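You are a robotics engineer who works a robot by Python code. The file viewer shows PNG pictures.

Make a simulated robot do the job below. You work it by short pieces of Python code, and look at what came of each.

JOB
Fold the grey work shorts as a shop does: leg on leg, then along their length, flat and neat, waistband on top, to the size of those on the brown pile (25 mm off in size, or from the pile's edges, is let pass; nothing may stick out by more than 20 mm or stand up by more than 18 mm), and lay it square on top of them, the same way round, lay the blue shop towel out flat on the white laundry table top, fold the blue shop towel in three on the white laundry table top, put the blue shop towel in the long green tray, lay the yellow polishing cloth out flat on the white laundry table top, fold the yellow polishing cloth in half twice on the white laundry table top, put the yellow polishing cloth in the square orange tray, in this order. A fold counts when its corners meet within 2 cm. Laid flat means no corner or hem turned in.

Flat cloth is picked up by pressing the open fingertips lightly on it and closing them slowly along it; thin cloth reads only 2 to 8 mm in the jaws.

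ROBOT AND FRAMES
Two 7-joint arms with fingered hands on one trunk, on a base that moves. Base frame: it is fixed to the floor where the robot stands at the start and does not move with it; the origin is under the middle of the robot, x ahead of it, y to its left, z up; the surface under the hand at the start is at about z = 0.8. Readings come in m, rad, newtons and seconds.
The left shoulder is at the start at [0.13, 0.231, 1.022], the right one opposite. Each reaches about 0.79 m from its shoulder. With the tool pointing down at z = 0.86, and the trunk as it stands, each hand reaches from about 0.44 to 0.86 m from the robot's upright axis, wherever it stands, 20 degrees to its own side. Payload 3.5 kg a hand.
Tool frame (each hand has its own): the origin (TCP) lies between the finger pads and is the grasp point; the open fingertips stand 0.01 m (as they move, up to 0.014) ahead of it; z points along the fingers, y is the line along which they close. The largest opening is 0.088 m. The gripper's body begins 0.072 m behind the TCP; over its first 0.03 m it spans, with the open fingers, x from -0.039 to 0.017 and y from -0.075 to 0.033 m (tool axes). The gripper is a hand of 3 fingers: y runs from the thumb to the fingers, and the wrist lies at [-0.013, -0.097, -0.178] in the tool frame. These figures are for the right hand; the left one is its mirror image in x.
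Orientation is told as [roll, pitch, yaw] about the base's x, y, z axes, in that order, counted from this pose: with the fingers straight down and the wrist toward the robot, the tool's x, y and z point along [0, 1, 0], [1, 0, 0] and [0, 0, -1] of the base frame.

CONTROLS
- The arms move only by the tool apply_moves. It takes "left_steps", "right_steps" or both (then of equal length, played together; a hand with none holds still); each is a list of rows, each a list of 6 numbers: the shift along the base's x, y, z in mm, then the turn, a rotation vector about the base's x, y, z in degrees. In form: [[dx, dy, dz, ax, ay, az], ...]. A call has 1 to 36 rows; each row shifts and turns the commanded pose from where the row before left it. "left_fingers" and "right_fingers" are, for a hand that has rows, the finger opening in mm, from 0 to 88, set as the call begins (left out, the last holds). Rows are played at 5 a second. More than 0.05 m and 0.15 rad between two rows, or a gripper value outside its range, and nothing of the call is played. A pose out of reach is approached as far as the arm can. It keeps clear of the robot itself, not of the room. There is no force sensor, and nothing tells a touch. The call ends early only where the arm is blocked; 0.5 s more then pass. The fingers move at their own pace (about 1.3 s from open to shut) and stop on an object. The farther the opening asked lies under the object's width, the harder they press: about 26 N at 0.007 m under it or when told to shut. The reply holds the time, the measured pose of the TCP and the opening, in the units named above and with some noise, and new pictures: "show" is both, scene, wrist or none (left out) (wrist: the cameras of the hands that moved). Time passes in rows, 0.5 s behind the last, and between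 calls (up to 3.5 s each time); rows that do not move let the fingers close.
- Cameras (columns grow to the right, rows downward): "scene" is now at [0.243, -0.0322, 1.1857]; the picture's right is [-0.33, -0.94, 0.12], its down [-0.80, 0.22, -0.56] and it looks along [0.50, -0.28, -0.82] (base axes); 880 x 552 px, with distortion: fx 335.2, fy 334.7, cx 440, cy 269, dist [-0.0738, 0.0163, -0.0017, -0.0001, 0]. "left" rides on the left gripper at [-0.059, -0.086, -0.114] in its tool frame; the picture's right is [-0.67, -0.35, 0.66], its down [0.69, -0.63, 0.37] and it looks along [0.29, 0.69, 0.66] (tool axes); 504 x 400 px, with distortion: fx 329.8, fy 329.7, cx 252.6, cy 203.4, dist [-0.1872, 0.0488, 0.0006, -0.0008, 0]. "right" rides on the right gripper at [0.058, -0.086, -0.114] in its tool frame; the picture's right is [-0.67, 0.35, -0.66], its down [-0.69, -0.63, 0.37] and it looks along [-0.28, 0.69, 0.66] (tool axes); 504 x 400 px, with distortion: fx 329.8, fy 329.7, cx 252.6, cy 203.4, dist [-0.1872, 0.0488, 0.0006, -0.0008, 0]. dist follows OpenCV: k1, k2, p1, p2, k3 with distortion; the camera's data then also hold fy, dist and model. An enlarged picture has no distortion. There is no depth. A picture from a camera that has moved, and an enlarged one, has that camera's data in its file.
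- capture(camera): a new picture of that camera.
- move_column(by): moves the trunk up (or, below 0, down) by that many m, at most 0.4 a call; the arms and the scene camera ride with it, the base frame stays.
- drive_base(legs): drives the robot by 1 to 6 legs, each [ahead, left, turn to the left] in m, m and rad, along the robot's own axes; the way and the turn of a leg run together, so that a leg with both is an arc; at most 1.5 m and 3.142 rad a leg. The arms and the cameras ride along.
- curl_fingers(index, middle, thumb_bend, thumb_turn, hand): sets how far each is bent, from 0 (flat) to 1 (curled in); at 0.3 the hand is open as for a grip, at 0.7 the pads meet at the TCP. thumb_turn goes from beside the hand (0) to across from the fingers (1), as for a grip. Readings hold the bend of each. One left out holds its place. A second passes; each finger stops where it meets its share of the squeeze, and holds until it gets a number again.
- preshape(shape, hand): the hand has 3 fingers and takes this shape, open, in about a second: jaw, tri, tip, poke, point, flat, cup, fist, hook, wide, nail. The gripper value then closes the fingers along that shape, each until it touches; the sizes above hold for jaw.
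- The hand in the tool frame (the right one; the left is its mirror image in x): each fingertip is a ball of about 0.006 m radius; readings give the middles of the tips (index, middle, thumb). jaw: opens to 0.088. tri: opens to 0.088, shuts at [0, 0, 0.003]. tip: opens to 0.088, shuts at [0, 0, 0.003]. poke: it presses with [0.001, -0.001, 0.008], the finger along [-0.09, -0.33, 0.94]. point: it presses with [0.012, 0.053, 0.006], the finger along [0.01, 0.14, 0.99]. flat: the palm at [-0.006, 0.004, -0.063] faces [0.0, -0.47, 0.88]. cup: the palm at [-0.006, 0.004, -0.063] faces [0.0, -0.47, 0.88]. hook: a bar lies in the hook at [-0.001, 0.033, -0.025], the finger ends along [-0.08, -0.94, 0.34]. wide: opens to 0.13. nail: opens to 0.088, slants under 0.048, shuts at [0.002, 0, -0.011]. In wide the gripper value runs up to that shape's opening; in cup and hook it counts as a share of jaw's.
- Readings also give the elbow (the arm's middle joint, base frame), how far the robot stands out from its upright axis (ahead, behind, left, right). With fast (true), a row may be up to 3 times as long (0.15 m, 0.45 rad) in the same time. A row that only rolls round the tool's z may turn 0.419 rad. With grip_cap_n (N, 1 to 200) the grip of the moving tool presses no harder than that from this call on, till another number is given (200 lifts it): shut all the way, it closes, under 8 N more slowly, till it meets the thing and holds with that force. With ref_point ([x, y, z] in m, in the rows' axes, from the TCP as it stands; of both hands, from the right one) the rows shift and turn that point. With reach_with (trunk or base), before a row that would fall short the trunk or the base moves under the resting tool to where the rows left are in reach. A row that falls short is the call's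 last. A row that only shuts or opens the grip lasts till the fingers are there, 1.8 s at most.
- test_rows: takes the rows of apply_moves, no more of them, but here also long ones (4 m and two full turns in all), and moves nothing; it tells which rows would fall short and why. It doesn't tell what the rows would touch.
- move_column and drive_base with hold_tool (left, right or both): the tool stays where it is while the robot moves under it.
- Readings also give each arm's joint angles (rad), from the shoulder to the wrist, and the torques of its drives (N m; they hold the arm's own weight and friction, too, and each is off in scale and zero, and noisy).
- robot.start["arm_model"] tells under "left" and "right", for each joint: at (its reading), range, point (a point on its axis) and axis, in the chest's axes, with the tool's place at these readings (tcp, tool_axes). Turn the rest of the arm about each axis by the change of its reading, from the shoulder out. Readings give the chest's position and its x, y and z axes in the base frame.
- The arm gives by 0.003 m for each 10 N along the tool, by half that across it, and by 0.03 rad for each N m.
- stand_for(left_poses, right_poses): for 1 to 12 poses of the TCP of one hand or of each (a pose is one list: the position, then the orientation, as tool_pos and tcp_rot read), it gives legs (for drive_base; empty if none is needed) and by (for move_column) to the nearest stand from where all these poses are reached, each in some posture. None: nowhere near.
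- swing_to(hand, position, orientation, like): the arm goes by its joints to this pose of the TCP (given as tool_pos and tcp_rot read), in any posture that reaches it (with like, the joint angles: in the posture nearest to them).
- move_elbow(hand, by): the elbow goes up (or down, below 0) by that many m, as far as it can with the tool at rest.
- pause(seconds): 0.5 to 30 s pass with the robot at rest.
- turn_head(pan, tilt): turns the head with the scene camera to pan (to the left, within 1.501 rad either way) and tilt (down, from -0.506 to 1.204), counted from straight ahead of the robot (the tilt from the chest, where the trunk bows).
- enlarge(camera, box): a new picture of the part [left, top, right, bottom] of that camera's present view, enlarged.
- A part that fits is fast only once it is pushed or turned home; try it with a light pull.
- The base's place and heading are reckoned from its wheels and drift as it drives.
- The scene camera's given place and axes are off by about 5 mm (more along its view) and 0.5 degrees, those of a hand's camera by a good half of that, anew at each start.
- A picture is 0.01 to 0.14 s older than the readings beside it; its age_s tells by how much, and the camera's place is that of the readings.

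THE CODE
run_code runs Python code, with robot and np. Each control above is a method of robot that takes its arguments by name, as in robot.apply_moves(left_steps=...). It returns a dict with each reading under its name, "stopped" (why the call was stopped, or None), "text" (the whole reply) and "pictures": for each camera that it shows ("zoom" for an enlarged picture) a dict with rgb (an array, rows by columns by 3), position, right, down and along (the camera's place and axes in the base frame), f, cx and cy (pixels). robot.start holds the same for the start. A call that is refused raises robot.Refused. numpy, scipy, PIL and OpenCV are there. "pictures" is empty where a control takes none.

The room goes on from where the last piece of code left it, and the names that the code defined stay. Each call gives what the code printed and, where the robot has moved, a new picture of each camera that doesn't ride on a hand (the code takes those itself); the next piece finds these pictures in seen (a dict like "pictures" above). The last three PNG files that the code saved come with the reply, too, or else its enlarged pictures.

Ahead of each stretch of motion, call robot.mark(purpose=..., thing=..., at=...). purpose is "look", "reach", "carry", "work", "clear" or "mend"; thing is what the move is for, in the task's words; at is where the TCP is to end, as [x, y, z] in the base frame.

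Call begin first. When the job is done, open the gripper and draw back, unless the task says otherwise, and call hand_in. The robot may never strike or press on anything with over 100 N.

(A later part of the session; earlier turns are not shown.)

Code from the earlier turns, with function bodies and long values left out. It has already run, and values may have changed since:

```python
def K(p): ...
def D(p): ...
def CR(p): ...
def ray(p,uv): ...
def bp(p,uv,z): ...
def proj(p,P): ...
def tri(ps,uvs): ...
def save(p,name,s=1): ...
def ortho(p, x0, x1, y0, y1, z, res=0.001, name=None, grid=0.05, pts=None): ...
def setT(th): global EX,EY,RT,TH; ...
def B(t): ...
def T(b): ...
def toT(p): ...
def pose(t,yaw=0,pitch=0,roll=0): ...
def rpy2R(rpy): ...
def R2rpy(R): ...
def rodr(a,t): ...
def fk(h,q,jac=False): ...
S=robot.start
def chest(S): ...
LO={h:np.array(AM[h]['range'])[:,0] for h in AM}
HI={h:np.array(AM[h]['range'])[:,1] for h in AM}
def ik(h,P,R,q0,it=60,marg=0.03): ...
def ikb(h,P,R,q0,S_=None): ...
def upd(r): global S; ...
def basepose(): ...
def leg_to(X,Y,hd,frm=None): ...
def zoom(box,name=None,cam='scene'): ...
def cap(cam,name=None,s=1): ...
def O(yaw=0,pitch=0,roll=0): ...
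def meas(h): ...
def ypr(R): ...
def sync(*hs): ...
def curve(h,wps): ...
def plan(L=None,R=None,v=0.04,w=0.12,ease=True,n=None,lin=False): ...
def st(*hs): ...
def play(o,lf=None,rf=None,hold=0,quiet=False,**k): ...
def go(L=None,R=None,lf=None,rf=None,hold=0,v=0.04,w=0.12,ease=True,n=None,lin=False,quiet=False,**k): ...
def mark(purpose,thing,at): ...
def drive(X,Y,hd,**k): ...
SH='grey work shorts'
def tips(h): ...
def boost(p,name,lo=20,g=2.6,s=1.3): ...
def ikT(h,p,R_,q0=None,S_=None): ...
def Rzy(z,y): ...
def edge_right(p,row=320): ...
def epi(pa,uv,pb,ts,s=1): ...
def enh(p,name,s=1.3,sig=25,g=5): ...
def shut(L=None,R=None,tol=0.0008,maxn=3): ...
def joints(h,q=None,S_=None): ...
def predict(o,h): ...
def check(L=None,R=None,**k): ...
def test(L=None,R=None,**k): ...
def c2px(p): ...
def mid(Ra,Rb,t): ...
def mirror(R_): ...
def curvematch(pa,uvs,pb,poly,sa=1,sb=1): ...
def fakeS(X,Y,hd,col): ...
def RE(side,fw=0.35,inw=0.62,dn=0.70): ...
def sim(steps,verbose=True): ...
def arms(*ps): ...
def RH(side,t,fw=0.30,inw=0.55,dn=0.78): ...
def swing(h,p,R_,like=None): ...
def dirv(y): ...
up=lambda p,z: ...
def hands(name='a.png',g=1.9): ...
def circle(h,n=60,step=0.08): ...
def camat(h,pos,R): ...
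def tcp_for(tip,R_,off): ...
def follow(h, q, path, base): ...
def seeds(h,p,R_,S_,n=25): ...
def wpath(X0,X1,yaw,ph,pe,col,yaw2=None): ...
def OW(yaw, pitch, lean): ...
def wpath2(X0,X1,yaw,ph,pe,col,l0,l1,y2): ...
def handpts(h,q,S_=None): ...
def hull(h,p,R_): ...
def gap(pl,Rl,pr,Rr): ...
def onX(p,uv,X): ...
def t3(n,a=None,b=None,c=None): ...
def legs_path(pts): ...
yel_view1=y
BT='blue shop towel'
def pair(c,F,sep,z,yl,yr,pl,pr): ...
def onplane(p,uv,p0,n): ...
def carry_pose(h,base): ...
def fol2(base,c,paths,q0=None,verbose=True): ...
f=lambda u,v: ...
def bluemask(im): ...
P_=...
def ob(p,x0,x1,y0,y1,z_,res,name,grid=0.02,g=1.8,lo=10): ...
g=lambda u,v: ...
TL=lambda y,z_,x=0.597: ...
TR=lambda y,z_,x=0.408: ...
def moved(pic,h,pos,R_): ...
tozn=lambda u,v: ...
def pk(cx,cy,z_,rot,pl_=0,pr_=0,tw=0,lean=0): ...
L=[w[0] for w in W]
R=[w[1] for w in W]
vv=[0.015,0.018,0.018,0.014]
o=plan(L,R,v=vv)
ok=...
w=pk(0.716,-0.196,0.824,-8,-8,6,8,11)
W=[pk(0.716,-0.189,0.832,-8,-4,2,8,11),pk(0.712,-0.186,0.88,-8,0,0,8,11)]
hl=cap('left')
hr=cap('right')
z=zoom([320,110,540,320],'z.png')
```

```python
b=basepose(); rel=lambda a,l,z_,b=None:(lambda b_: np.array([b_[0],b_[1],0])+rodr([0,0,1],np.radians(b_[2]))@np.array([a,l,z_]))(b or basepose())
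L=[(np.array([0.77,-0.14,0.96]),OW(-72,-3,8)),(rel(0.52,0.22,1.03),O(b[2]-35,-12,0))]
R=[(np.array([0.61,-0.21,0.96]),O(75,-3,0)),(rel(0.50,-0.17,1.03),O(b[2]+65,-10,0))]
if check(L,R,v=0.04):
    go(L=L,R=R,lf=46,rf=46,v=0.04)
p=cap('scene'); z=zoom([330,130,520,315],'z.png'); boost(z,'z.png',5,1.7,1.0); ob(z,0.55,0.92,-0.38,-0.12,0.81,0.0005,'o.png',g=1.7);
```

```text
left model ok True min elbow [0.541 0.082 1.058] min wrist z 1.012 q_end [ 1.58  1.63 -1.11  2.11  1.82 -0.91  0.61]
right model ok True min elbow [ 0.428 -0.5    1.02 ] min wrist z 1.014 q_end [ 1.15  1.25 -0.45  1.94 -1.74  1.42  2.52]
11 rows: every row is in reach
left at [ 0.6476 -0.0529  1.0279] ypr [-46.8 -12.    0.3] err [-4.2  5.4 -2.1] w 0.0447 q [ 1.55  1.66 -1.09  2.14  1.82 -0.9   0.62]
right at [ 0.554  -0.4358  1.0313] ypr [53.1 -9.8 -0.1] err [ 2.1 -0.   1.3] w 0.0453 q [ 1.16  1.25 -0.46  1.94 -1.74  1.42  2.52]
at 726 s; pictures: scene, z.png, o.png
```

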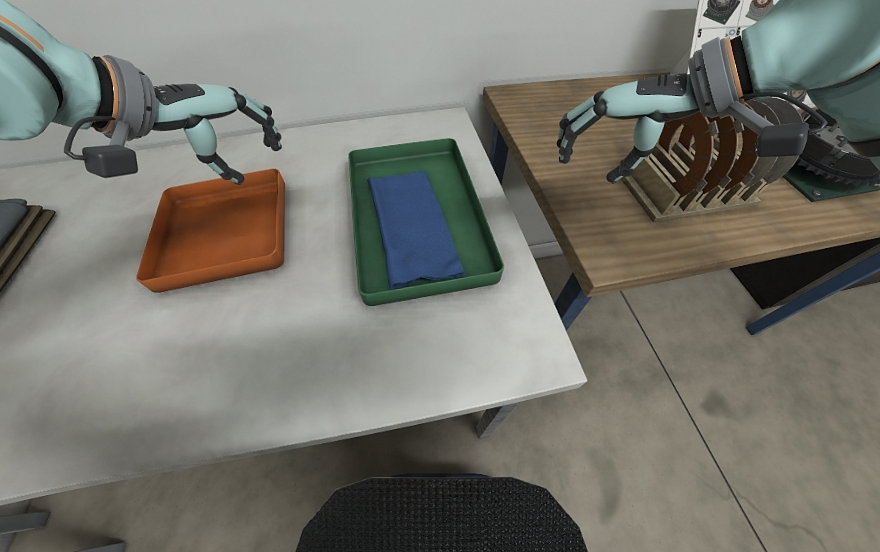

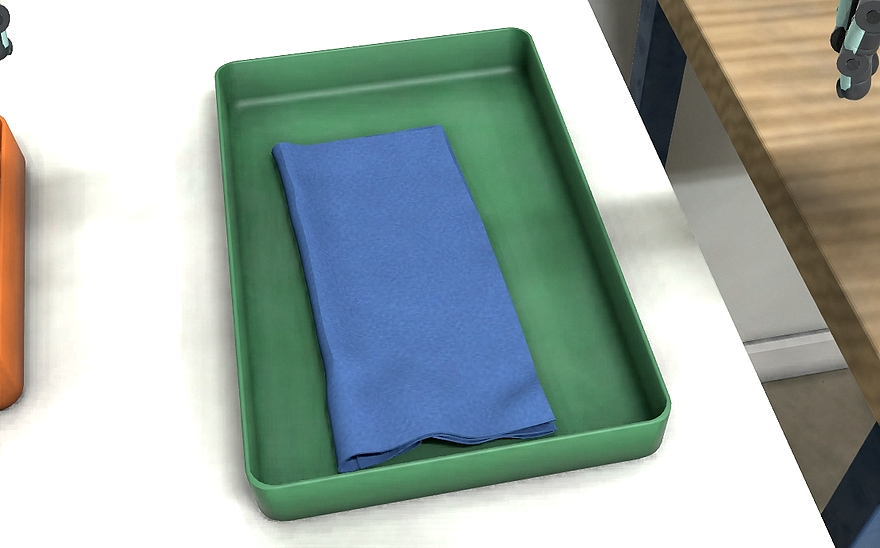

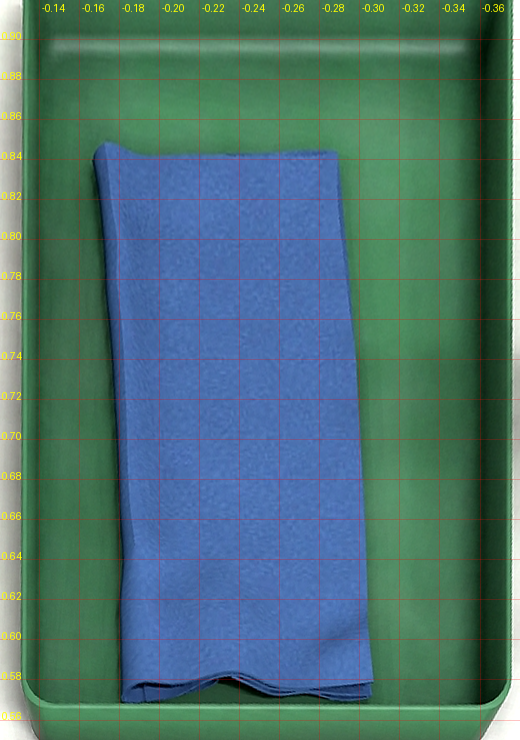

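```python
import inspect
st()
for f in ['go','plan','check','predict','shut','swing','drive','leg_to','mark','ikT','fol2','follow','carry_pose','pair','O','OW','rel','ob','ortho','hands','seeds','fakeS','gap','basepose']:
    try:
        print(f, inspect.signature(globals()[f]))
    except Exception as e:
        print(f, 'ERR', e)
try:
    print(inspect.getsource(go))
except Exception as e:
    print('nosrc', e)
p=cap('scene','cur')
```

```text
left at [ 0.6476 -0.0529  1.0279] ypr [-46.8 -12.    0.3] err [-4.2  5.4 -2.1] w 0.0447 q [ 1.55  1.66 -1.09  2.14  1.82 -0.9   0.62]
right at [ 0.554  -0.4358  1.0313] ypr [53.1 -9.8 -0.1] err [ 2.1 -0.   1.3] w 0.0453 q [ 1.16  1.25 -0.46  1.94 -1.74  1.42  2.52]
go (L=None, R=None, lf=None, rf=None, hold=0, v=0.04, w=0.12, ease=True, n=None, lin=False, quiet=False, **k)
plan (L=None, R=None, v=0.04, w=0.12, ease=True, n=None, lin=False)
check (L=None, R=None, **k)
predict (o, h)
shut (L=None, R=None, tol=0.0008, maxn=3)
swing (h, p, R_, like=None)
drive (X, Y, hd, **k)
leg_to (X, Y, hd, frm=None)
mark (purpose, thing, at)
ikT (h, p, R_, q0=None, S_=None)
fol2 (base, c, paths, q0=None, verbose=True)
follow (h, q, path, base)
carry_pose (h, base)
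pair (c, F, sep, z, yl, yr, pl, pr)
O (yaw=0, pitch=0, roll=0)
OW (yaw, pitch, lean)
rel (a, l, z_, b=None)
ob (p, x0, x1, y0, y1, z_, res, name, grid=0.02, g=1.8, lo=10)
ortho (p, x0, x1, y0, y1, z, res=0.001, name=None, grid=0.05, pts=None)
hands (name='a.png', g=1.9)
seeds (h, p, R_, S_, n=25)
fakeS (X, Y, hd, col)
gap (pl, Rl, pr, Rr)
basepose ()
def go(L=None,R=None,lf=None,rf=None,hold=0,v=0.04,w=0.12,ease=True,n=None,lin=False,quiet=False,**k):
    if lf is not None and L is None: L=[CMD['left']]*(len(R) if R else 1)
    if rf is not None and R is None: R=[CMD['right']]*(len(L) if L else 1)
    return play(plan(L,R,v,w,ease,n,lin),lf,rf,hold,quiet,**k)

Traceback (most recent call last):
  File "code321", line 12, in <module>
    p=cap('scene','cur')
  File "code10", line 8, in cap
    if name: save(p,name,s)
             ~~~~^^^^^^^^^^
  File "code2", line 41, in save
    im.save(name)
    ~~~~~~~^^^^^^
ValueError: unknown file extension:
at 726 s; pictures: none, as the robot has not moved
```

```python
p=cap('scene','cur.png')
```

```text
at 726 s; pictures: cur.png
```

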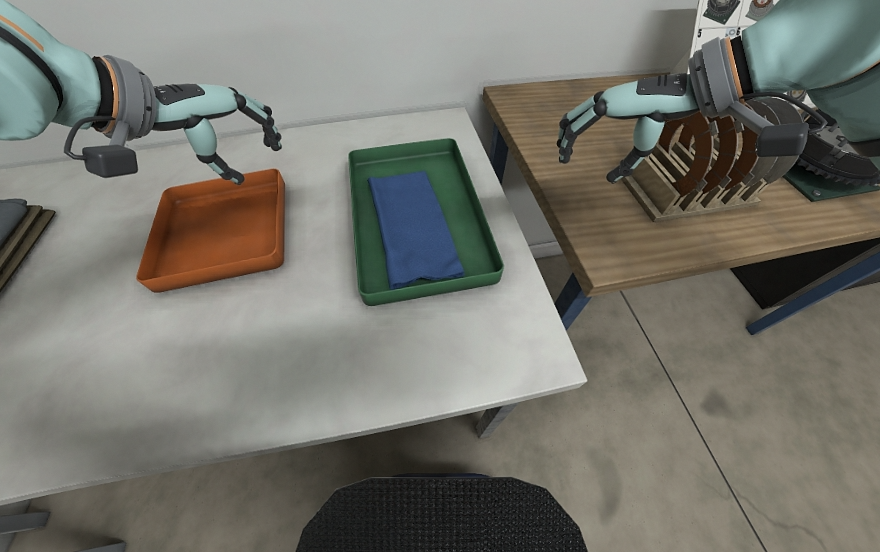

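```python
ob(yel_view1,0.02,0.38,0.82,1.14,0.803,0.0005,'a.png',grid=0.02,g=1.2)
save(yel_view1,'b.png',1.5)
print(yel_view1['position'],yel_view1['f'],yel_view1['rgb'].shape)
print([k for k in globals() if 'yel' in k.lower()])
print(SH,BT)
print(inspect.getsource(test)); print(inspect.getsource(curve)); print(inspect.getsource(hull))
```

```text
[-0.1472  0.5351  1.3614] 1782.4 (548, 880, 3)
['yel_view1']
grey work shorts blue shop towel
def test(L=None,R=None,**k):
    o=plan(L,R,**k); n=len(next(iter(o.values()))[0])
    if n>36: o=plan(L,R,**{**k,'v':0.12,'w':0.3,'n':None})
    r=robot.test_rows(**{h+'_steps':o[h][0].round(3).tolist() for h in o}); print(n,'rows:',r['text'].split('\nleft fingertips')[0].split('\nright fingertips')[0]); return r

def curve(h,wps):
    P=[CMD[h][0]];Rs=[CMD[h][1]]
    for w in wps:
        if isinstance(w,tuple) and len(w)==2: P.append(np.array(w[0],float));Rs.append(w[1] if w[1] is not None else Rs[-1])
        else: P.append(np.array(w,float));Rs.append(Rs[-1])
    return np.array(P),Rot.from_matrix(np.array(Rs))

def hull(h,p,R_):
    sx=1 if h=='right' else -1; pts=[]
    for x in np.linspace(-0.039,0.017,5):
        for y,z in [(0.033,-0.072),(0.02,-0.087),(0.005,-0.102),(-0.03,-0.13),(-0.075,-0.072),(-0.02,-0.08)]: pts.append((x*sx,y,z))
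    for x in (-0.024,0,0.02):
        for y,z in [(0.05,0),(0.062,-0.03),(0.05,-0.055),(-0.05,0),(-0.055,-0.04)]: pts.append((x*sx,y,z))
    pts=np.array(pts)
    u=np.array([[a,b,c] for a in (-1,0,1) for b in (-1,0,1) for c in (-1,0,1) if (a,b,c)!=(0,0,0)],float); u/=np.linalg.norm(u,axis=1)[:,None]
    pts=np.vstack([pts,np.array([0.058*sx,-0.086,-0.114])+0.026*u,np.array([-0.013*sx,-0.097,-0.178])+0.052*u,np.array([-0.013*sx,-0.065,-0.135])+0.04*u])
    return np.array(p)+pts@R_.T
at 726 s; pictures: a.png, b.png
```

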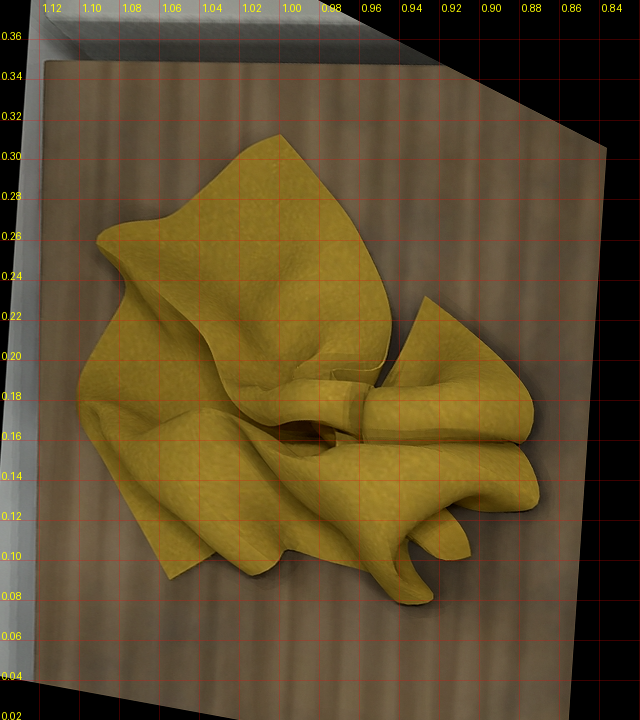

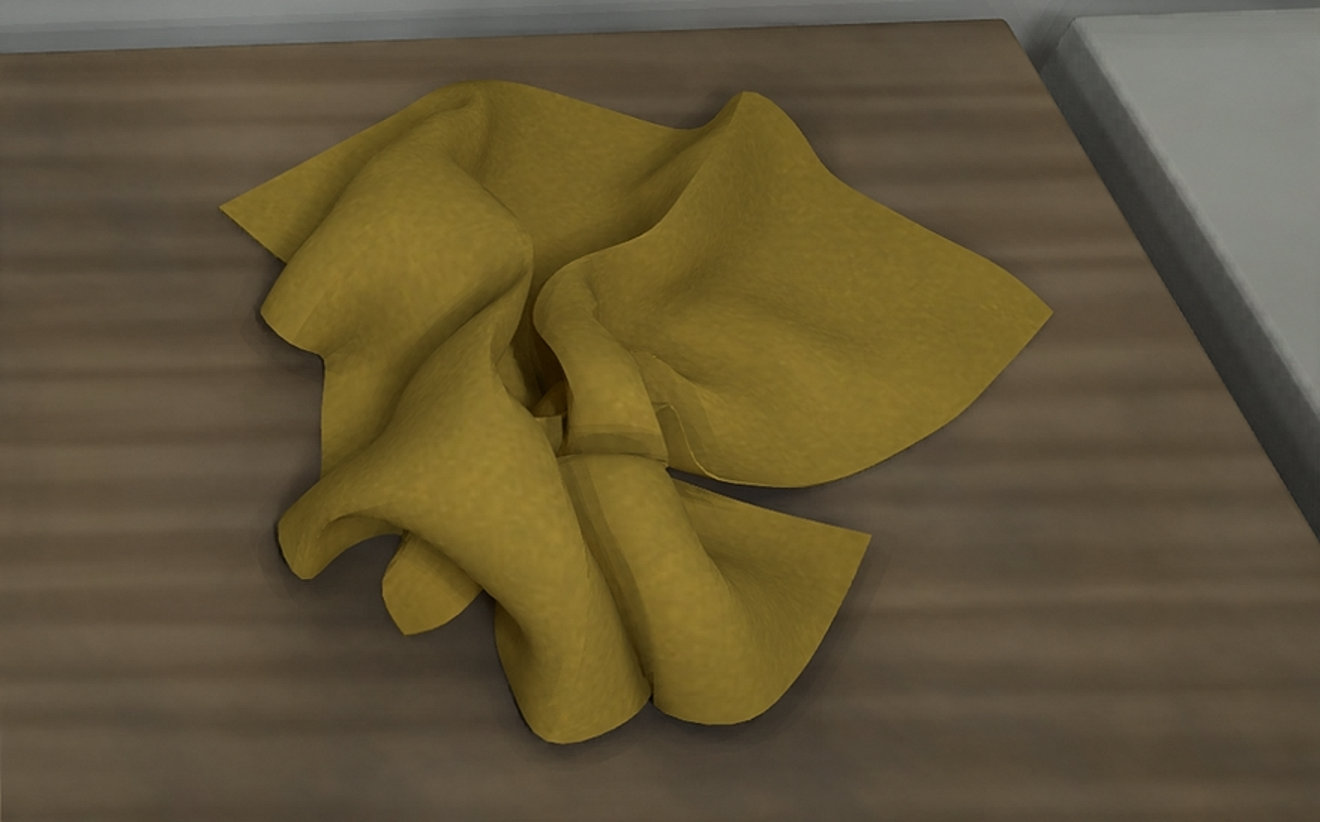

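```python
print('floor things',bp(p,(20,520),0).round(2),bp(p,(100,548),0).round(2),bp(p,(483,432),0).round(2))
print('LO',{h:LO[h].round(2) for h in LO},'HI',{h:HI[h].round(2) for h in HI})
print({k:S[k] for k in S if 'stand' in k or 'elbow' in k or 'chest' in k})
YC='yellow polishing cloth'
def paths_yel(yl=-15,yr=60):
    L=[(P_(0.28,1.0,0.95),O(yl,-10,0)),(P_(0.292,1.002,0.807),O(yl,0,0)),(P_(0.33,1.05,0.95),O(10,-10,0)),(P_(0.36,1.07,1.11),O(30,-25,0)),(P_(0.55,1.07,0.9),O(30,-25,0)),(P_(0.70,1.07,0.83),O(30,-30,0)),(P_(0.72,1.05,0.93),O(40,-20,0)),(P_(0.45,0.95,0.9),O(90,0,0)),(P_(0.44,0.95,0.807),O(90,0,0)),(P_(0.44,0.95,1.0),O(90,-20,0))]
    R=[(P_(0.22,0.88,0.95),O(yr,-10,0)),(P_(0.21,0.912,0.807),O(yr,0,0)),(P_(0.28,0.86,0.95),O(40,-10,0)),(P_(0.36,0.83,1.11),O(10,-25,0)),(P_(0.55,0.83,0.9),O(5,-25,0)),(P_(0.70,0.83,0.83),O(5,-30,0)),(P_(0.72,0.85,0.93),O(20,-20,0)),(P_(0.69,0.95,0.9),O(90,0,0)),(P_(0.69,0.95,0.807),O(90,0,0)),(P_(0.69,0.95,1.0),O(90,-20,0))]
    return L,R
L,R=paths_yel()
print([round(gap(*a,*b),3) for a,b in zip(L,R)])
q0={'left':np.array(S['left_joint angles']),'right':np.array([1.4,1.4,-0.7,2.2,1.5,-1.5,1.5])}
import itertools,time
t0=time.time()
for base in [(0.0,0.45,65),(0.05,0.46,60),(0.10,0.48,45),(0.10,0.48,55),(0.10,0.48,65),(0.11,0.44,55),(0.11,0.44,65)]:
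  for c in (0.07,0.13):
    out=[]
    for h,path in (('left',L),('right',R)):
        q,ok=ikT(h,*path[0],q0[h],fakeS(*base,c))
        r,n=follow(h,q,[(a,b,c) for a,b in path],base) if ok else (None,-1)
        out.append((h,n,None if r is None else np.round(r[:3],2)))
    print(base,c,out)
print(time.time()-t0)
```

```text
floor things [0.44 1.14 0.  ] [0.32 0.86 0.  ] [ 0.42 -0.39  0.  ]
LO {'left': array([-1.15, -0.4 , -2.57,  0.03, -2.86, -2.86, -3.  ]), 'right': array([-1.15, -0.4 , -2.57,  0.03, -2.86, -2.86, -3.  ])} HI {'left': array([2.97, 2.57, 2.57, 2.51, 2.86, 2.86, 3.  ]), 'right': array([2.97, 2.57, 2.57, 2.51, 2.86, 2.86, 3.  ])}
{'left_elbow': [0.4486, -0.2162, 1.1691], 'right_elbow': [-0.4768, -0.5655, 1.071], 'stands out': [0.566, 0.261, 0.579, 0.554], 'chest position': [-0.0864, -0.2002, 1.0871], 'chest axes': [[0.2816, -0.9344, -0.218], [0.9574, 0.2887, -0.0003], [0.0632, -0.2086, 0.976]]}
[np.float64(0.058), np.float64(0.017), np.float64(0.078), np.float64(0.057), np.float64(0.045), np.float64(0.044), np.float64(0.04), np.float64(0.072), np.float64(0.082), np.float64(0.082)]
(0.0, 0.45, 65) 0.07 [('left', 3, None), ('right', 3, None)]
(0.0, 0.45, 65) 0.13 [('left', 0, None), ('right', 3, None)]
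(0.05, 0.46, 60) 0.07 [('left', 3, None), ('right', 3, None)]
(0.05, 0.46, 60) 0.13 [('left', 3, None), ('right', 3, None)]
(0.1, 0.48, 45) 0.07 [('left', 4, None), ('right', 4, None)]
(0.1, 0.48, 45) 0.13 [('left', 4, None), ('right', 3, None)]
(0.1, 0.48, 55) 0.07 [('left', 4, None), ('right', 2, None)]
(0.1, 0.48, 55) 0.13 [('left', 4, None), ('right', 3, None)]
(0.1, 0.48, 65) 0.07 [('left', 4, None), ('right', 2, None)]
(0.1, 0.48, 65) 0.13 [('left', 3, None), ('right', 3, None)]
(0.11, 0.44, 55) 0.07 [('left', 4, None), ('right', 3, None)]
(0.11, 0.44, 55) 0.13 [('left', 4, None), ('right', 3, None)]
(0.11, 0.44, 65) 0.07 [('left', 3, None), ('right', 2, None)]
(0.11, 0.44, 65) 0.13 [('left', 3, None), ('right', 3, None)]
4.085352897644043
at 726 s; pictures: none, as the robot has not moved
```

```python
def tryb(base,c,LR,q0):
    out=[];qe={}
    for h,path in zip(('left','right'),LR):
        q,ok=ikT(h,*path[0],q0[h],fakeS(*base,c))
        r,n=follow(h,q,[(a,b,c) for a,b in path],base) if ok else (None,-1)
        out.append((h[0],n,None if r is None else np.round(r[:3],2).tolist())); qe[h]=None if r is None else [q]+r[3]
    return out,qe
LA=[(P_(0.28,1.0,0.93),O(-15,-10,0)),(P_(0.292,1.002,0.807),O(-15,0,0)),(P_(0.28,1.04,0.95),O(15,-10,0)),(P_(0.24,1.05,1.11),O(50,-25,0))]
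RA=[(P_(0.22,0.88,0.93),O(65,-10,0)),(P_(0.21,0.912,0.807),O(65,0,0)),(P_(0.30,0.87,0.95),O(50,-10,0)),(P_(0.38,0.86,1.11),O(40,-25,0))]
for base in [(0.0,0.45,65),(0.03,0.45,65),(0.05,0.46,60),(0.05,0.46,70),(0.08,0.47,55),(0.08,0.47,65),(0.10,0.48,45),(0.10,0.48,55),(0.11,0.5,40)]:
  for c in (0.07,0.13):
    print(base,c,tryb(base,c,(LA,RA),q0)[0])
print()
LB=[(P_(0.36,1.06,1.11),O(30,-25,0)),(P_(0.55,1.07,0.9),O(30,-25,0)),(P_(0.71,1.07,0.83),O(30,-30,0)),(P_(0.72,1.05,0.93),O(20,-20,0)),(P_(0.55,1.06,0.9),O(0,0,0)),(P_(0.55,1.06,0.807),O(0,0,0)),(P_(0.55,1.05,1.0),O(10,-20,0))]
RB=[(P_(0.38,0.83,1.11),O(15,-25,0)),(P_(0.55,0.83,0.9),O(5,-25,0)),(P_(0.71,0.83,0.83),O(5,-30,0)),(P_(0.72,0.85,0.93),O(5,-20,0)),(P_(0.55,0.825,0.9),O(0,0,0)),(P_(0.55,0.825,0.807),O(0,0,0)),(P_(0.55,0.82,1.0),O(10,-20,0))]
for base in [(0.11,0.5,40),(0.11,0.5,30),(0.11,0.5,20),(0.12,0.51,35),(0.13,0.52,30),(0.13,0.52,40)]:
  for c in (0.0,0.07,0.13):
    print(base,c,tryb(base,c,(LB,RB),q0)[0])
```

```text
(0.0, 0.45, 65) 0.07 [('l', 3, [0.71, 1.02, 1.04]), ('r', 3, [0.29, 1.0, 0.85])]
(0.0, 0.45, 65) 0.13 [('l', 0, None), ('r', 3, [0.35, 1.03, 0.85])]
(0.03, 0.45, 65) 0.07 [('l', 3, [0.71, 1.02, 1.04]), ('r', 3, [0.15, 1.0, 0.85])]
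(0.03, 0.45, 65) 0.13 [('l', 3, [0.58, 1.06, 1.04]), ('r', 3, [0.18, 1.04, 0.85])]
(0.05, 0.46, 60) 0.07 [('l', 3, [0.55, 1.03, 1.04]), ('r', 3, [0.12, 1.0, 0.85])]
(0.05, 0.46, 60) 0.13 [('l', 3, [0.59, 1.06, 1.04]), ('r', 3, [0.15, 1.04, 0.85])]
(0.05, 0.46, 70) 0.07 [('l', 3, [0.71, 1.02, 1.04]), ('r', 3, [0.03, 1.0, 0.85])]
(0.05, 0.46, 70) 0.13 [('l', 3, [0.57, 1.06, 1.04]), ('r', 3, [0.03, 1.03, 0.85])]
(0.08, 0.47, 55) 0.07 [('l', 3, [0.36, 1.05, 1.04]), ('r', 3, [0.08, 1.0, 0.85])]
(0.08, 0.47, 55) 0.13 [('l', 3, [0.39, 1.07, 1.04]), ('r', 3, [0.09, 1.04, 0.85])]
(0.08, 0.47, 65) 0.07 [('l', 3, [0.53, 1.03, 1.04]), ('r', 3, [0.03, 1.0, 0.85])]
(0.08, 0.47, 65) 0.13 [('l', 3, [0.56, 1.06, 1.04]), ('r', 3, [0.03, 1.03, 0.85])]
(0.1, 0.48, 45) 0.07 [('l', 3, [0.17, 1.08, 1.04]), ('r', 3, [0.19, 1.01, 0.85])]
(0.1, 0.48, 45) 0.13 [('l', 3, [0.17, 1.11, 1.04]), ('r', 3, [0.21, 1.05, 0.85])]
(0.1, 0.48, 55) 0.07 [('l', 3, [0.29, 1.05, 1.04]), ('r', 3, [0.03, 1.0, 0.85])]
(0.1, 0.48, 55) 0.13 [('l', 3, [0.31, 1.08, 1.04]), ('r', 3, [0.03, 1.04, 0.85])]
(0.11, 0.5, 40) 0.07 [('l', 3, [0.05, 1.11, 1.05]), ('r', 3, [0.19, 1.01, 0.85])]
(0.11, 0.5, 40) 0.13 [('l', 3, [0.03, 1.13, 1.05]), ('r', 3, [0.19, 1.05, 0.85])]

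(0.11, 0.5, 40) 0.0 [('l', 6, [0.41, 0.96, 1.08]), ('r', -1, None)]
(0.11, 0.5, 40) 0.07 [('l', 1, None), ('r', 6, [0.03, 1.16, 0.83])]
(0.11, 0.5, 40) 0.13 [('l', 1, None), ('r', 6, [0.03, 1.15, 0.83])]
(0.11, 0.5, 30) 0.0 [('l', 6, [0.31, 0.96, 1.09]), ('r', 6, [0.03, 1.08, 0.83])]
(0.11, 0.5, 30) 0.07 [('l', 6, [0.27, 1.01, 1.07]), ('r', 6, [0.03, 1.1, 0.83])]
(0.11, 0.5, 30) 0.13 [('l', 1, None), ('r', 6, [0.03, 1.09, 0.83])]
(0.11, 0.5, 20) 0.0 [('l', 6, [0.13, 0.99, 1.09]), ('r', 6, [0.1, 1.02, 0.83])]
(0.11, 0.5, 20) 0.07 [('l', 6, [0.18, 1.04, 1.07]), ('r', 6, [0.09, 1.04, 0.83])]
(0.11, 0.5, 20) 0.13 [('l', 6, [0.03, 1.07, 1.07]), ('r', 1, None)]
(0.12, 0.51, 35) 0.0 [('l', 6, [0.31, 0.96, 1.09]), ('r', 6, [0.03, 1.14, 0.83])]
(0.12, 0.51, 35) 0.07 [('l', 6, [0.28, 1.01, 1.08]), ('r', 6, [0.03, 1.16, 0.83])]
(0.12, 0.51, 35) 0.13 [('l', 1, None), ('r', 6, [0.03, 1.15, 0.83])]
(0.13, 0.52, 30) 0.0 [('l', 6, [0.21, 0.96, 1.1]), ('r', 6, [0.03, 1.13, 0.83])]
(0.13, 0.52, 30) 0.07 [('l', 6, [0.17, 1.01, 1.09]), ('r', 6, [0.03, 1.15, 0.83])]
(0.13, 0.52, 30) 0.13 [('l', 6, [0.2, 1.05, 1.07]), ('r', 6, [0.03, 1.14, 0.83])]
(0.13, 0.52, 40) 0.0 [('l', 6, [0.31, 0.96, 1.09]), ('r', -1, None)]
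(0.13, 0.52, 40) 0.07 [('l', 6, [0.29, 1.01, 1.08]), ('r', 1, None)]
(0.13, 0.52, 40) 0.13 [('l', 1, None), ('r', 0, None)]
at 726 s; pictures: none, as the robot has not moved
```

```python
def showq(base,c,LR,q0):
    o,qe=tryb(base,c,LR,q0); print(base,c,o)
    for h in qe:
        if qe[h] is not None:
            for q_ in qe[h]:
                J=joints(h,q_,fakeS(*base,c)); print('   ',h[0],q_.round(2),'el',J[3].round(2),'wr',J[5].round(2))
    return qe
qa=showq((0.0,0.46,62),0.07,(LA,RA),q0)
qb=showq((0.11,0.5,22),0.05,(LB,RB),{h:qa[h][-1] for h in qa})
print(seeds('right',*RB[5],fakeS(0.11,0.5,22,0.05),40))
print(seeds('right',*RB[2],fakeS(0.11,0.5,22,0.05),40))
```

```text
(0.0, 0.46, 62) 0.07 [('l', 3, [0.73, 1.02, 1.04]), ('r', 3, [0.3, 1.0, 0.85])]
    l [ 1.57  0.75 -1.1   1.31  2.18 -1.09 -0.3 ] el [-0.11  0.96  1.07] wr [0.16 1.04 1.09]
    l [ 1.5   0.54 -1.22  1.08  2.05 -1.07 -0.38] el [-0.07  0.94  1.02] wr [0.2  1.04 0.98]
    l [ 1.73  0.85 -1.33  1.46  1.71 -0.84  0.46] el [-0.13  0.96  1.12] wr [0.15 1.02 1.11]
    l [ 2.05  1.02 -1.38  1.78  1.32 -1.28  1.6 ] el [-0.16  0.94  1.21] wr [0.13 0.93 1.23]
    r [ 1.65  0.65 -1.23  2.16  1.5  -2.19  2.47] el [0.45 0.67 1.08] wr [0.18 0.76 1.09]
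    r [ 1.42  0.5  -1.28  1.85  1.21 -1.9   2.18] el [0.43 0.67 1.  ] wr [0.18 0.82 0.98]
    r [ 1.65  0.82 -1.19  2.17  1.67 -2.33  2.64] el [0.49 0.64 1.1 ] wr [0.23 0.77 1.11]
    r [ 1.96  1.06 -1.15  2.15  1.91 -2.52  2.68] el [0.5  0.59 1.2 ] wr [0.26 0.75 1.23]
(0.11, 0.5, 22) 0.05 [('l', 6, [0.19, 1.06, 1.07]), ('r', 6, [0.1, 1.05, 0.83])]
    l [ 2.07  2.34 -1.36  2.31  1.71 -1.13  1.04] el [-0.06  0.99  1.14] wr [0.21 0.99 1.23]
    l [ 1.76  1.6  -1.78  1.98  0.6  -0.87  1.93] el [0.15 1.05 1.14] wr [0.4  1.   1.02]
    l [ 1.62  1.02 -1.73  1.28  0.41 -0.73  2.04] el [0.3  1.01 1.06] wr [0.55 0.99 0.94]
    l [ 2.06  1.03 -2.12  1.23  1.25 -0.39  1.28] el [0.31 0.98 1.16] wr [0.57 1.01 1.06]
    l [ 2.08  1.47 -2.08  1.58  2.15 -0.64  0.11] el [0.18 1.04 1.17] wr [0.45 1.07 1.08]
    l [ 1.88  1.37 -2.1   1.54  2.05 -0.38  0.05] el [0.21 1.04 1.14] wr [0.45 1.07 0.98]
    l [ 2.48  1.66 -2.31  1.86  1.44 -0.45  0.83] el [0.12 1.03 1.2 ] wr [0.4  1.04 1.13]
    r [ 2.71  0.09 -1.38  1.47  2.2  -2.28  2.82] el [0.39 0.54 1.28] wr [0.23 0.78 1.23]
    r [ 2.17  0.05 -1.71  1.39  1.66 -2.07  2.85] el [0.49 0.56 1.13] wr [0.39 0.8  1.02]
    r [ 1.9   0.06 -1.84  0.94  1.14 -1.58  2.44] el [0.51 0.54 1.05] wr [0.54 0.8  0.94]
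    r [ 2.05  0.09 -1.64  0.77  1.39 -1.54  2.06] el [0.51 0.55 1.1 ] wr [0.57 0.82 1.06]
    r [ 2.09  0.15 -1.53  1.26  1.87 -1.94  2.57] el [0.51 0.54 1.13] wr [0.45 0.81 1.08]
    r [ 1.93  0.07 -1.62  1.2   1.68 -1.81  2.58] el [0.51 0.54 1.07] wr [0.45 0.81 0.98]
    r [ 2.29  0.25 -1.54  1.5   1.76 -2.05  2.63] el [0.5  0.52 1.19] wr [0.4  0.78 1.13]
[array([ 1.482 , -0.0538, -1.0147,  1.1978,  2.6505,  2.3292, -2.3585]), array([ 2.5217, -0.2344, -2.4529,  1.1867, -1.2419,  0.946 , -1.4219]), array([ 2.1027,  0.0391, -1.8427,  1.202 , -2.2553,  1.5761, -1.5329]), array([ 1.8237,  0.0657, -1.476 ,  1.2055, -2.8269,  1.9525, -1.8267]), array([ 1.8576,  0.0684, -1.5207,  1.2063,  1.6163, -1.9093,  2.5879])]
[array([ 2.2087, -0.1667, -2.5356,  0.9271, -2.0859,  1.1499, -1.2547]), array([ 1.9989,  0.0169, -2.0406,  0.9379,  1.2975, -1.4762,  2.487 ]), array([ 1.9993,  0.018 , -2.0399,  0.9403, -2.6991,  1.4771, -1.508 ]), array([ 1.6926,  0.0757, -1.4632,  0.9428,  0.8269, -1.721 ,  2.2982]), array([ 1.508 ,  0.0199, -1.1111,  0.9395,  2.539 ,  1.7546, -2.1209])]
at 726 s; pictures: none, as the robot has not moved
```

```python
A_=(0.0,0.46,62)
via=(0.02,0.14,20)
legs=[leg_to(*via),leg_to(*A_,frm=via)]
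print(np.round(legs,3))
mark('reach',YC,P_(0.292,1.002,0.807))
r=upd(robot.drive_base(legs=legs)); sync(); print(np.round(basepose(),3)); st()
```

```text
[[-0.057  0.315  0.556]
 [ 0.199  0.26   0.733]]
[ 0.004  0.464 61.801]
left at [0.0516 1.0254 1.0286] ypr [ 26.7 -12.    0.1] err [0. 0. 0.] w 0.0447 q [ 1.55  1.66 -1.09  2.14  1.82 -0.9   0.62]
right at [0.3901 0.8274 1.0309] ypr [126.6  -9.7  -0.1] err [0. 0. 0.] w 0.0453 q [ 1.16  1.25 -0.46  1.94 -1.74  1.42  2.52]
at 730 s; pictures: scene
```

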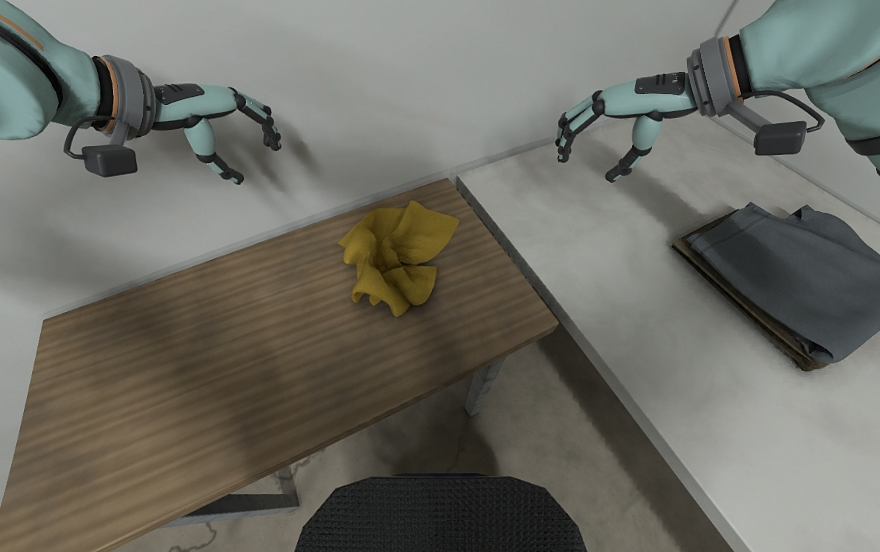

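```python
p=cap('scene'); pA0=p
zy=zoom([320,190,480,325],'b.png','scene'); yel_view2=zy
ob(zy,0.02,0.38,0.82,1.14,0.803,0.0005,'a.png',grid=0.02,g=1.4)
ob(p,-0.1,0.95,0.35,1.2,0.80,0.001,'c.png',grid=0.05,g=1.2)
```

```text
at 730 s; pictures: b.png, a.png, c.png
```

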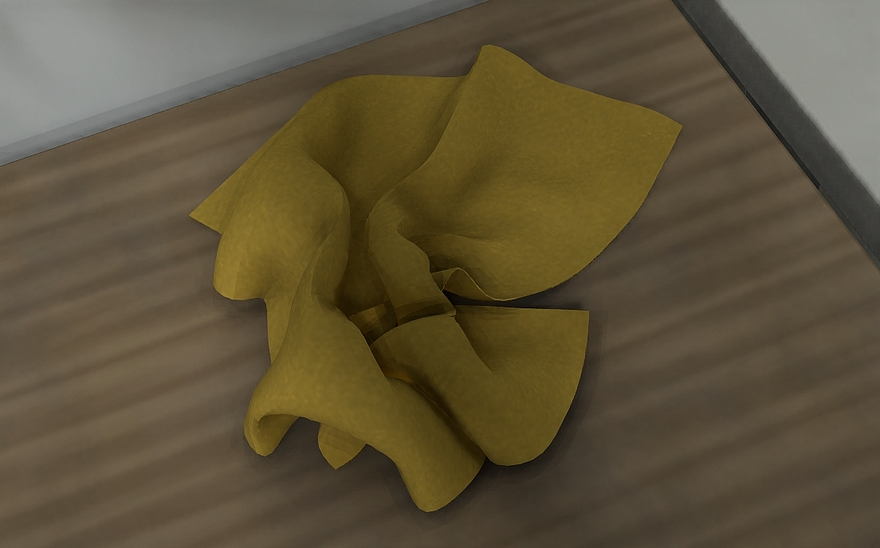

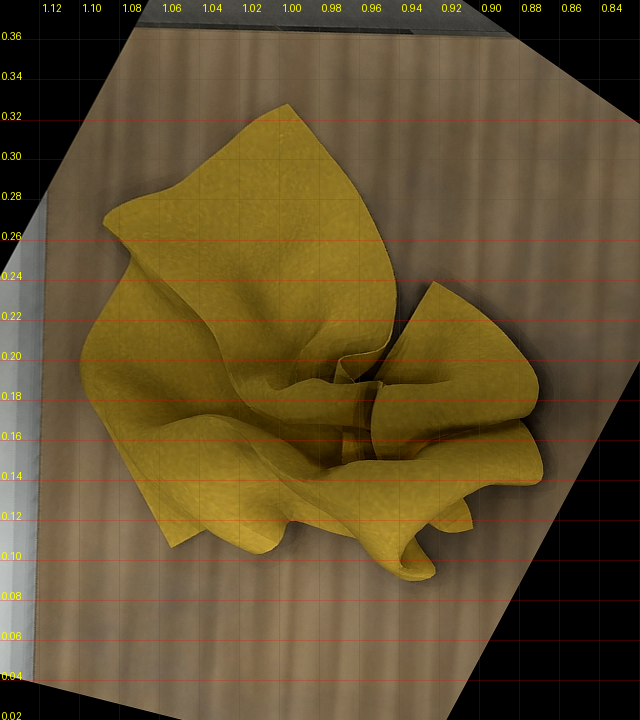

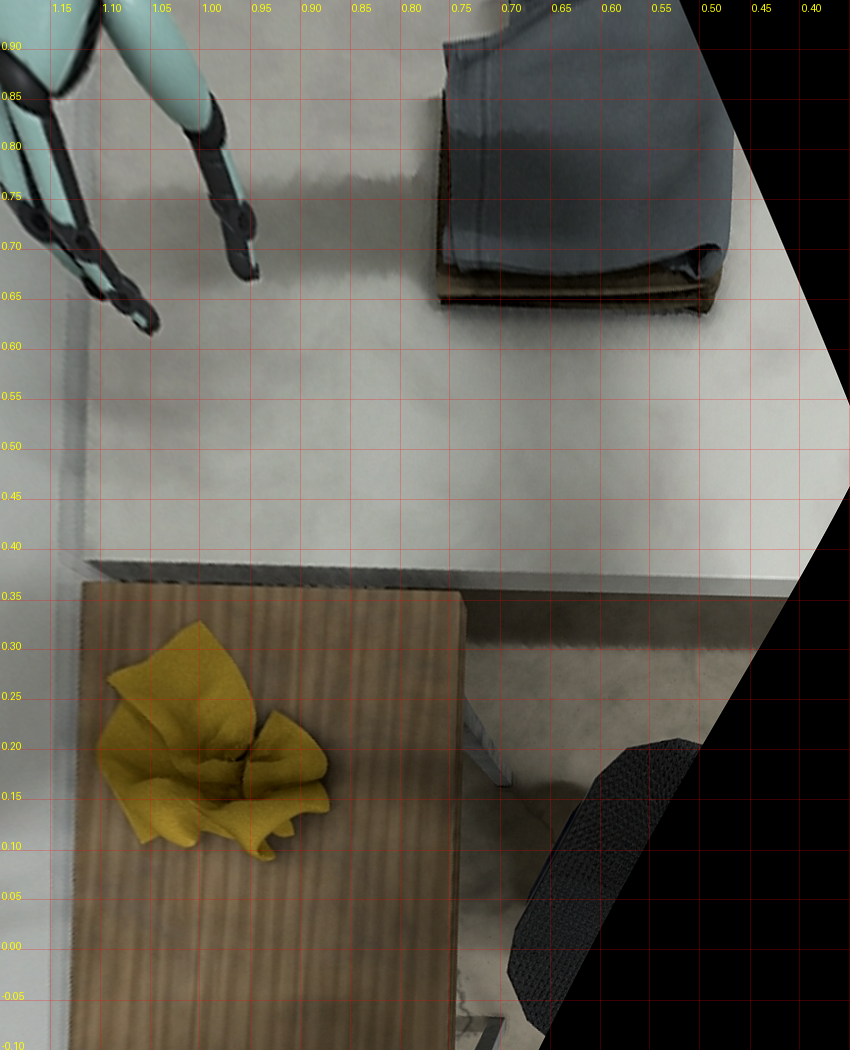

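```python
pr=cap('right'); pl=cap('left')
boost({'rgb':np.hstack([pl['rgb'],pr['rgb']])},'a.png',5,1.4,1.5)
for nm,q_ in (('Y1',(0.328,0.995,0.803)),('Y3',(0.235,0.915,0.82)),('Y2',(0.107,1.054,0.803))):
    print(nm,proj(pl,np.array(q_)),proj(pr,np.array(q_)))
print(zy['position'],pr['position'],pl['position'])
```

```text
Y1 [418.221  134.1312] [181.3858 259.1712]
Y3 [499.2953 148.0495] [111.7347 191.2326]
Y2 [403.4865 305.7485] [162.9002 126.704 ]
[0.0899 0.6333 1.274 ] [0.4039 0.7093 1.1282] [-0.0189  0.9248  1.1227]
at 730 s; pictures: a.png
```

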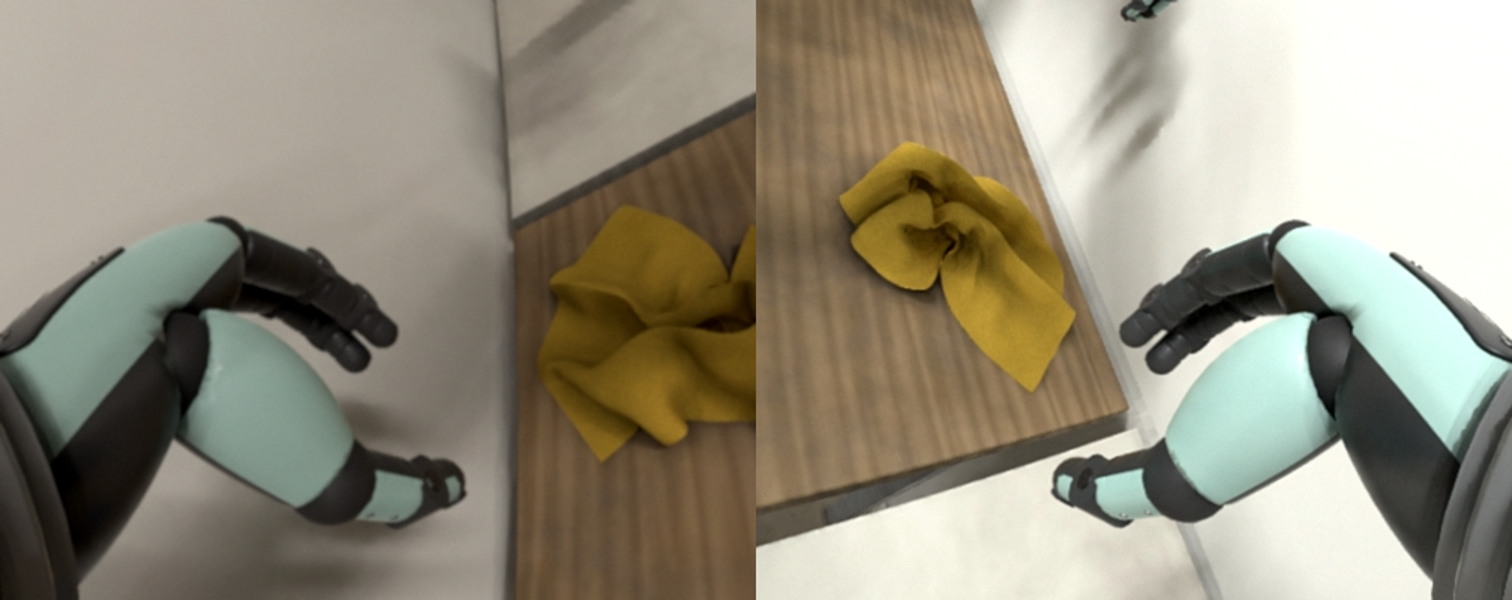

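```python
zr=zoom([45,85,225,270],None,'right'); boost(zr,'a.png',5,1.5,1.5); print(zr['rgb'].shape)
boost(zy,'b.png',5,1.7,1.5)
ob(zr,0.02,0.38,0.82,1.14,0.803,0.0005,'c.png',grid=0.02,g=1.4)
```

```text
(396, 504, 3)
at 730 s; pictures: a.png, b.png, c.png
```

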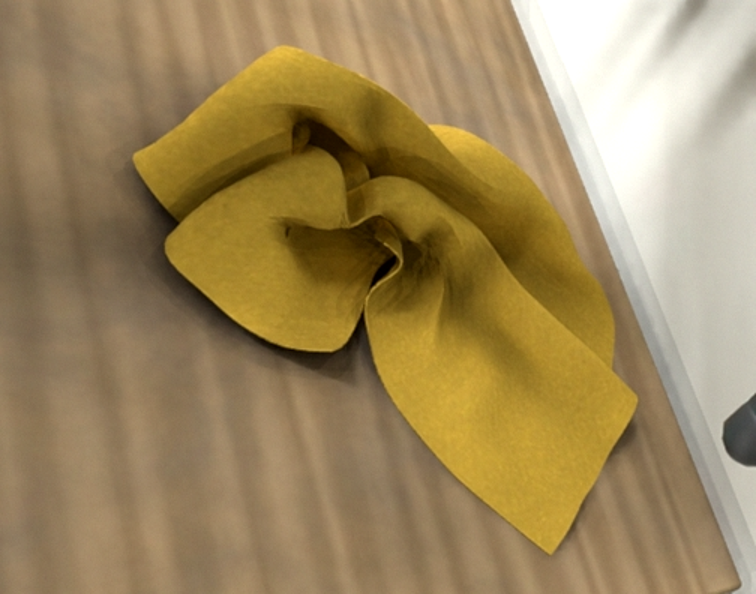

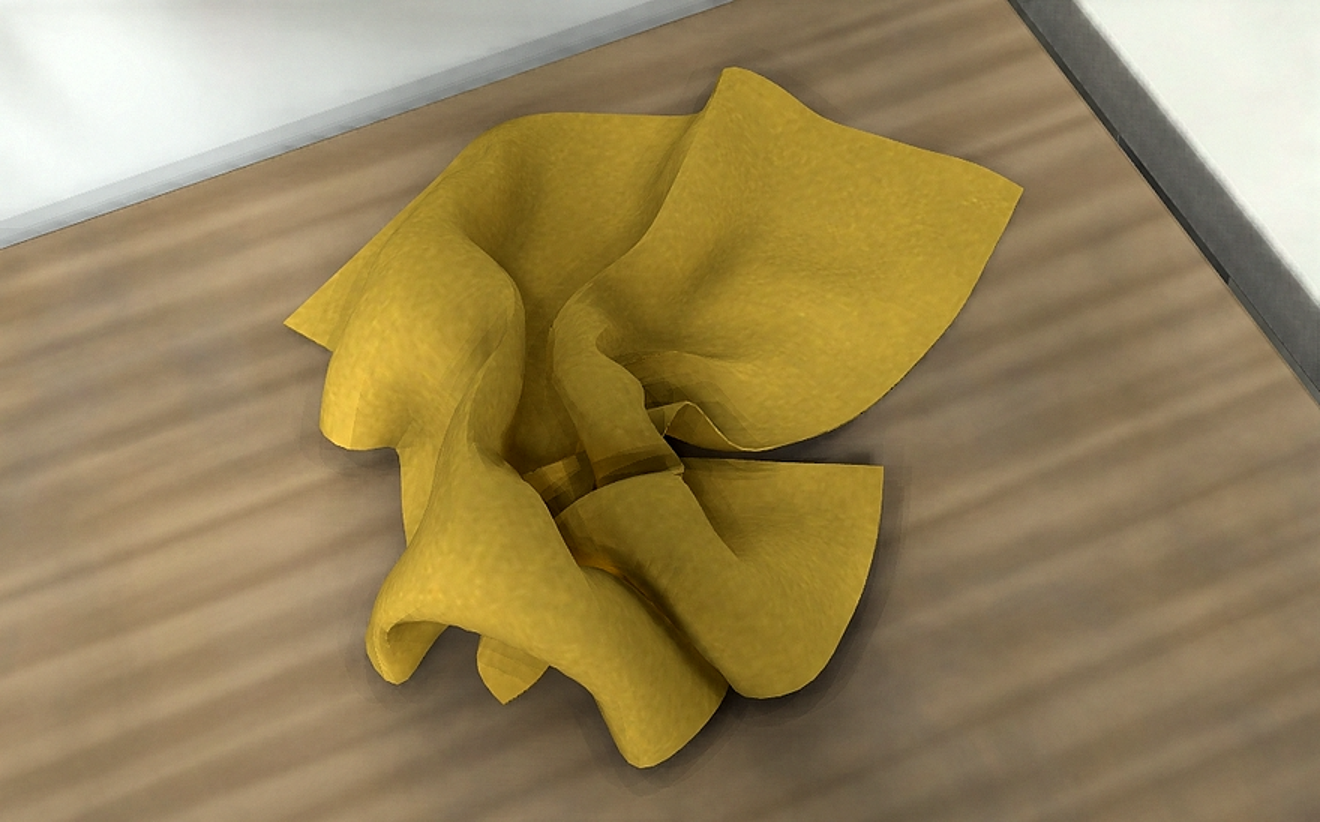

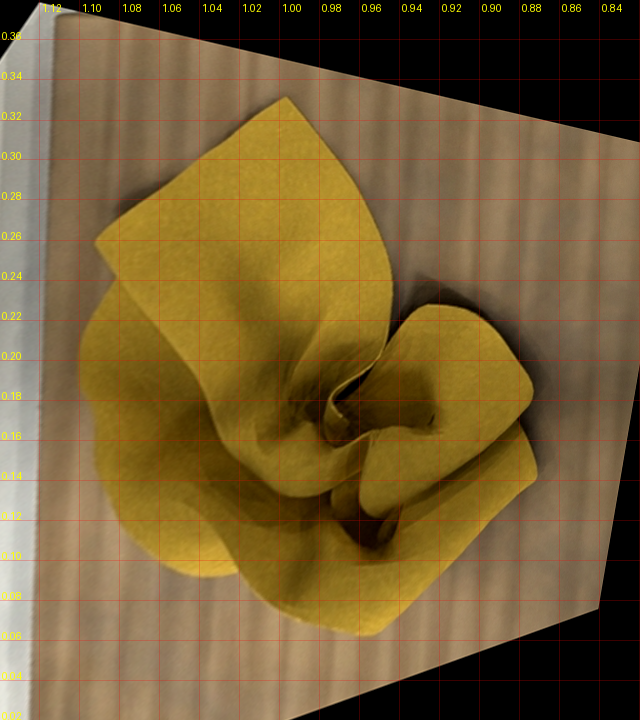

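```python
print('Y1',tri([zy,zr],[np.array([1023,189])/1.5,np.array([552,554])/1.5]))
print('bump',tri([zy,zr],[np.array([727,68])/1.5,np.array([637,399])/1.5]))
poly=[(366,303),(360,320),(348,343),(336,351),(310,351),(280,347),(255,334),(225,312),(195,287),(168,260),(165,245),(172,234)]
res=curvematch(zy,[(884,466),(882,500),(878,540),(868,585),(850,628),(825,668),(795,692),(760,698)],zr,poly,1.5,1.5)
print()
res=curvematch(zy,[(860,465),(830,464),(800,463),(760,461)],zr,[(380,270),(366,303),(360,320),(348,343),(336,351)],1.5,1.5)
print()
res=curvematch(zy,[(1000,240),(970,295),(930,350),(880,403),(820,437),(760,450)],zr,[(552,554),(500,516),(450,472),(410,425),(380,370),(367,325),(368,298),(398,272)],1.5,1.5)
z2=zoom([85,165,140,220],None,'right'); boost(z2,'a.png',5,1.6,1.5)
```

```text
Y1 (array([0.331 , 1.0009, 0.7984]), [2.3190436502858187, 1.676914909277918])
bump (array([0.2654, 1.0783, 0.8141]), [1.0823150379509923, 0.6559209874312574])
(884, 466) [0.2356 0.9146 0.817 ] err 0.1 [325. 351.]
(882, 500) [0.2317 0.9086 0.811 ] err 0.5 [301. 350.]
(878, 540) [0.2256 0.8994 0.8073] err 0.2 [268. 341.]
(868, 585) [0.2159 0.8869 0.8094] err 0.2 [230. 316.]
(850, 628) [0.2051 0.8765 0.811 ] err 0.2 [196. 288.]
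(825, 668) [0.1938 0.8692 0.8111] err 1.8 [168. 260.]
(795, 692) [0.1862 0.8739 0.7992] err 7.1 [168. 260.]
(760, 698) [0.179  0.8806 0.7889] err 1.3 [168. 260.]

(860, 465) [0.2321 0.923  0.8103] err 2.7 [336. 351.]
(830, 464) [0.2268 0.9309 0.8032] err 0.3 [341. 348.]
(800, 463) [0.221  0.9391 0.7974] err 0.1 [348. 342.]
(760, 461) [0.2121 0.9473 0.7939] err 0.3 [356. 328.]

(1000, 240) [0.3124 0.9828 0.8007] err 0.1 [507. 521.]
(970, 295) [0.2931 0.9675 0.8014] err 0.1 [464. 484.]
(930, 350) [0.243  0.9032 0.8772] err 0.0 [382. 286.]
(880, 403) [0.2371 0.9194 0.8399] err 0.9 [367. 325.]
(820, 437) [0.2247 0.9334 0.8178] err 7.8 [367. 325.]
(760, 450) [0.2129 0.9493 0.798 ] err 3.2 [367. 325.]
at 730 s; pictures: a.png
```

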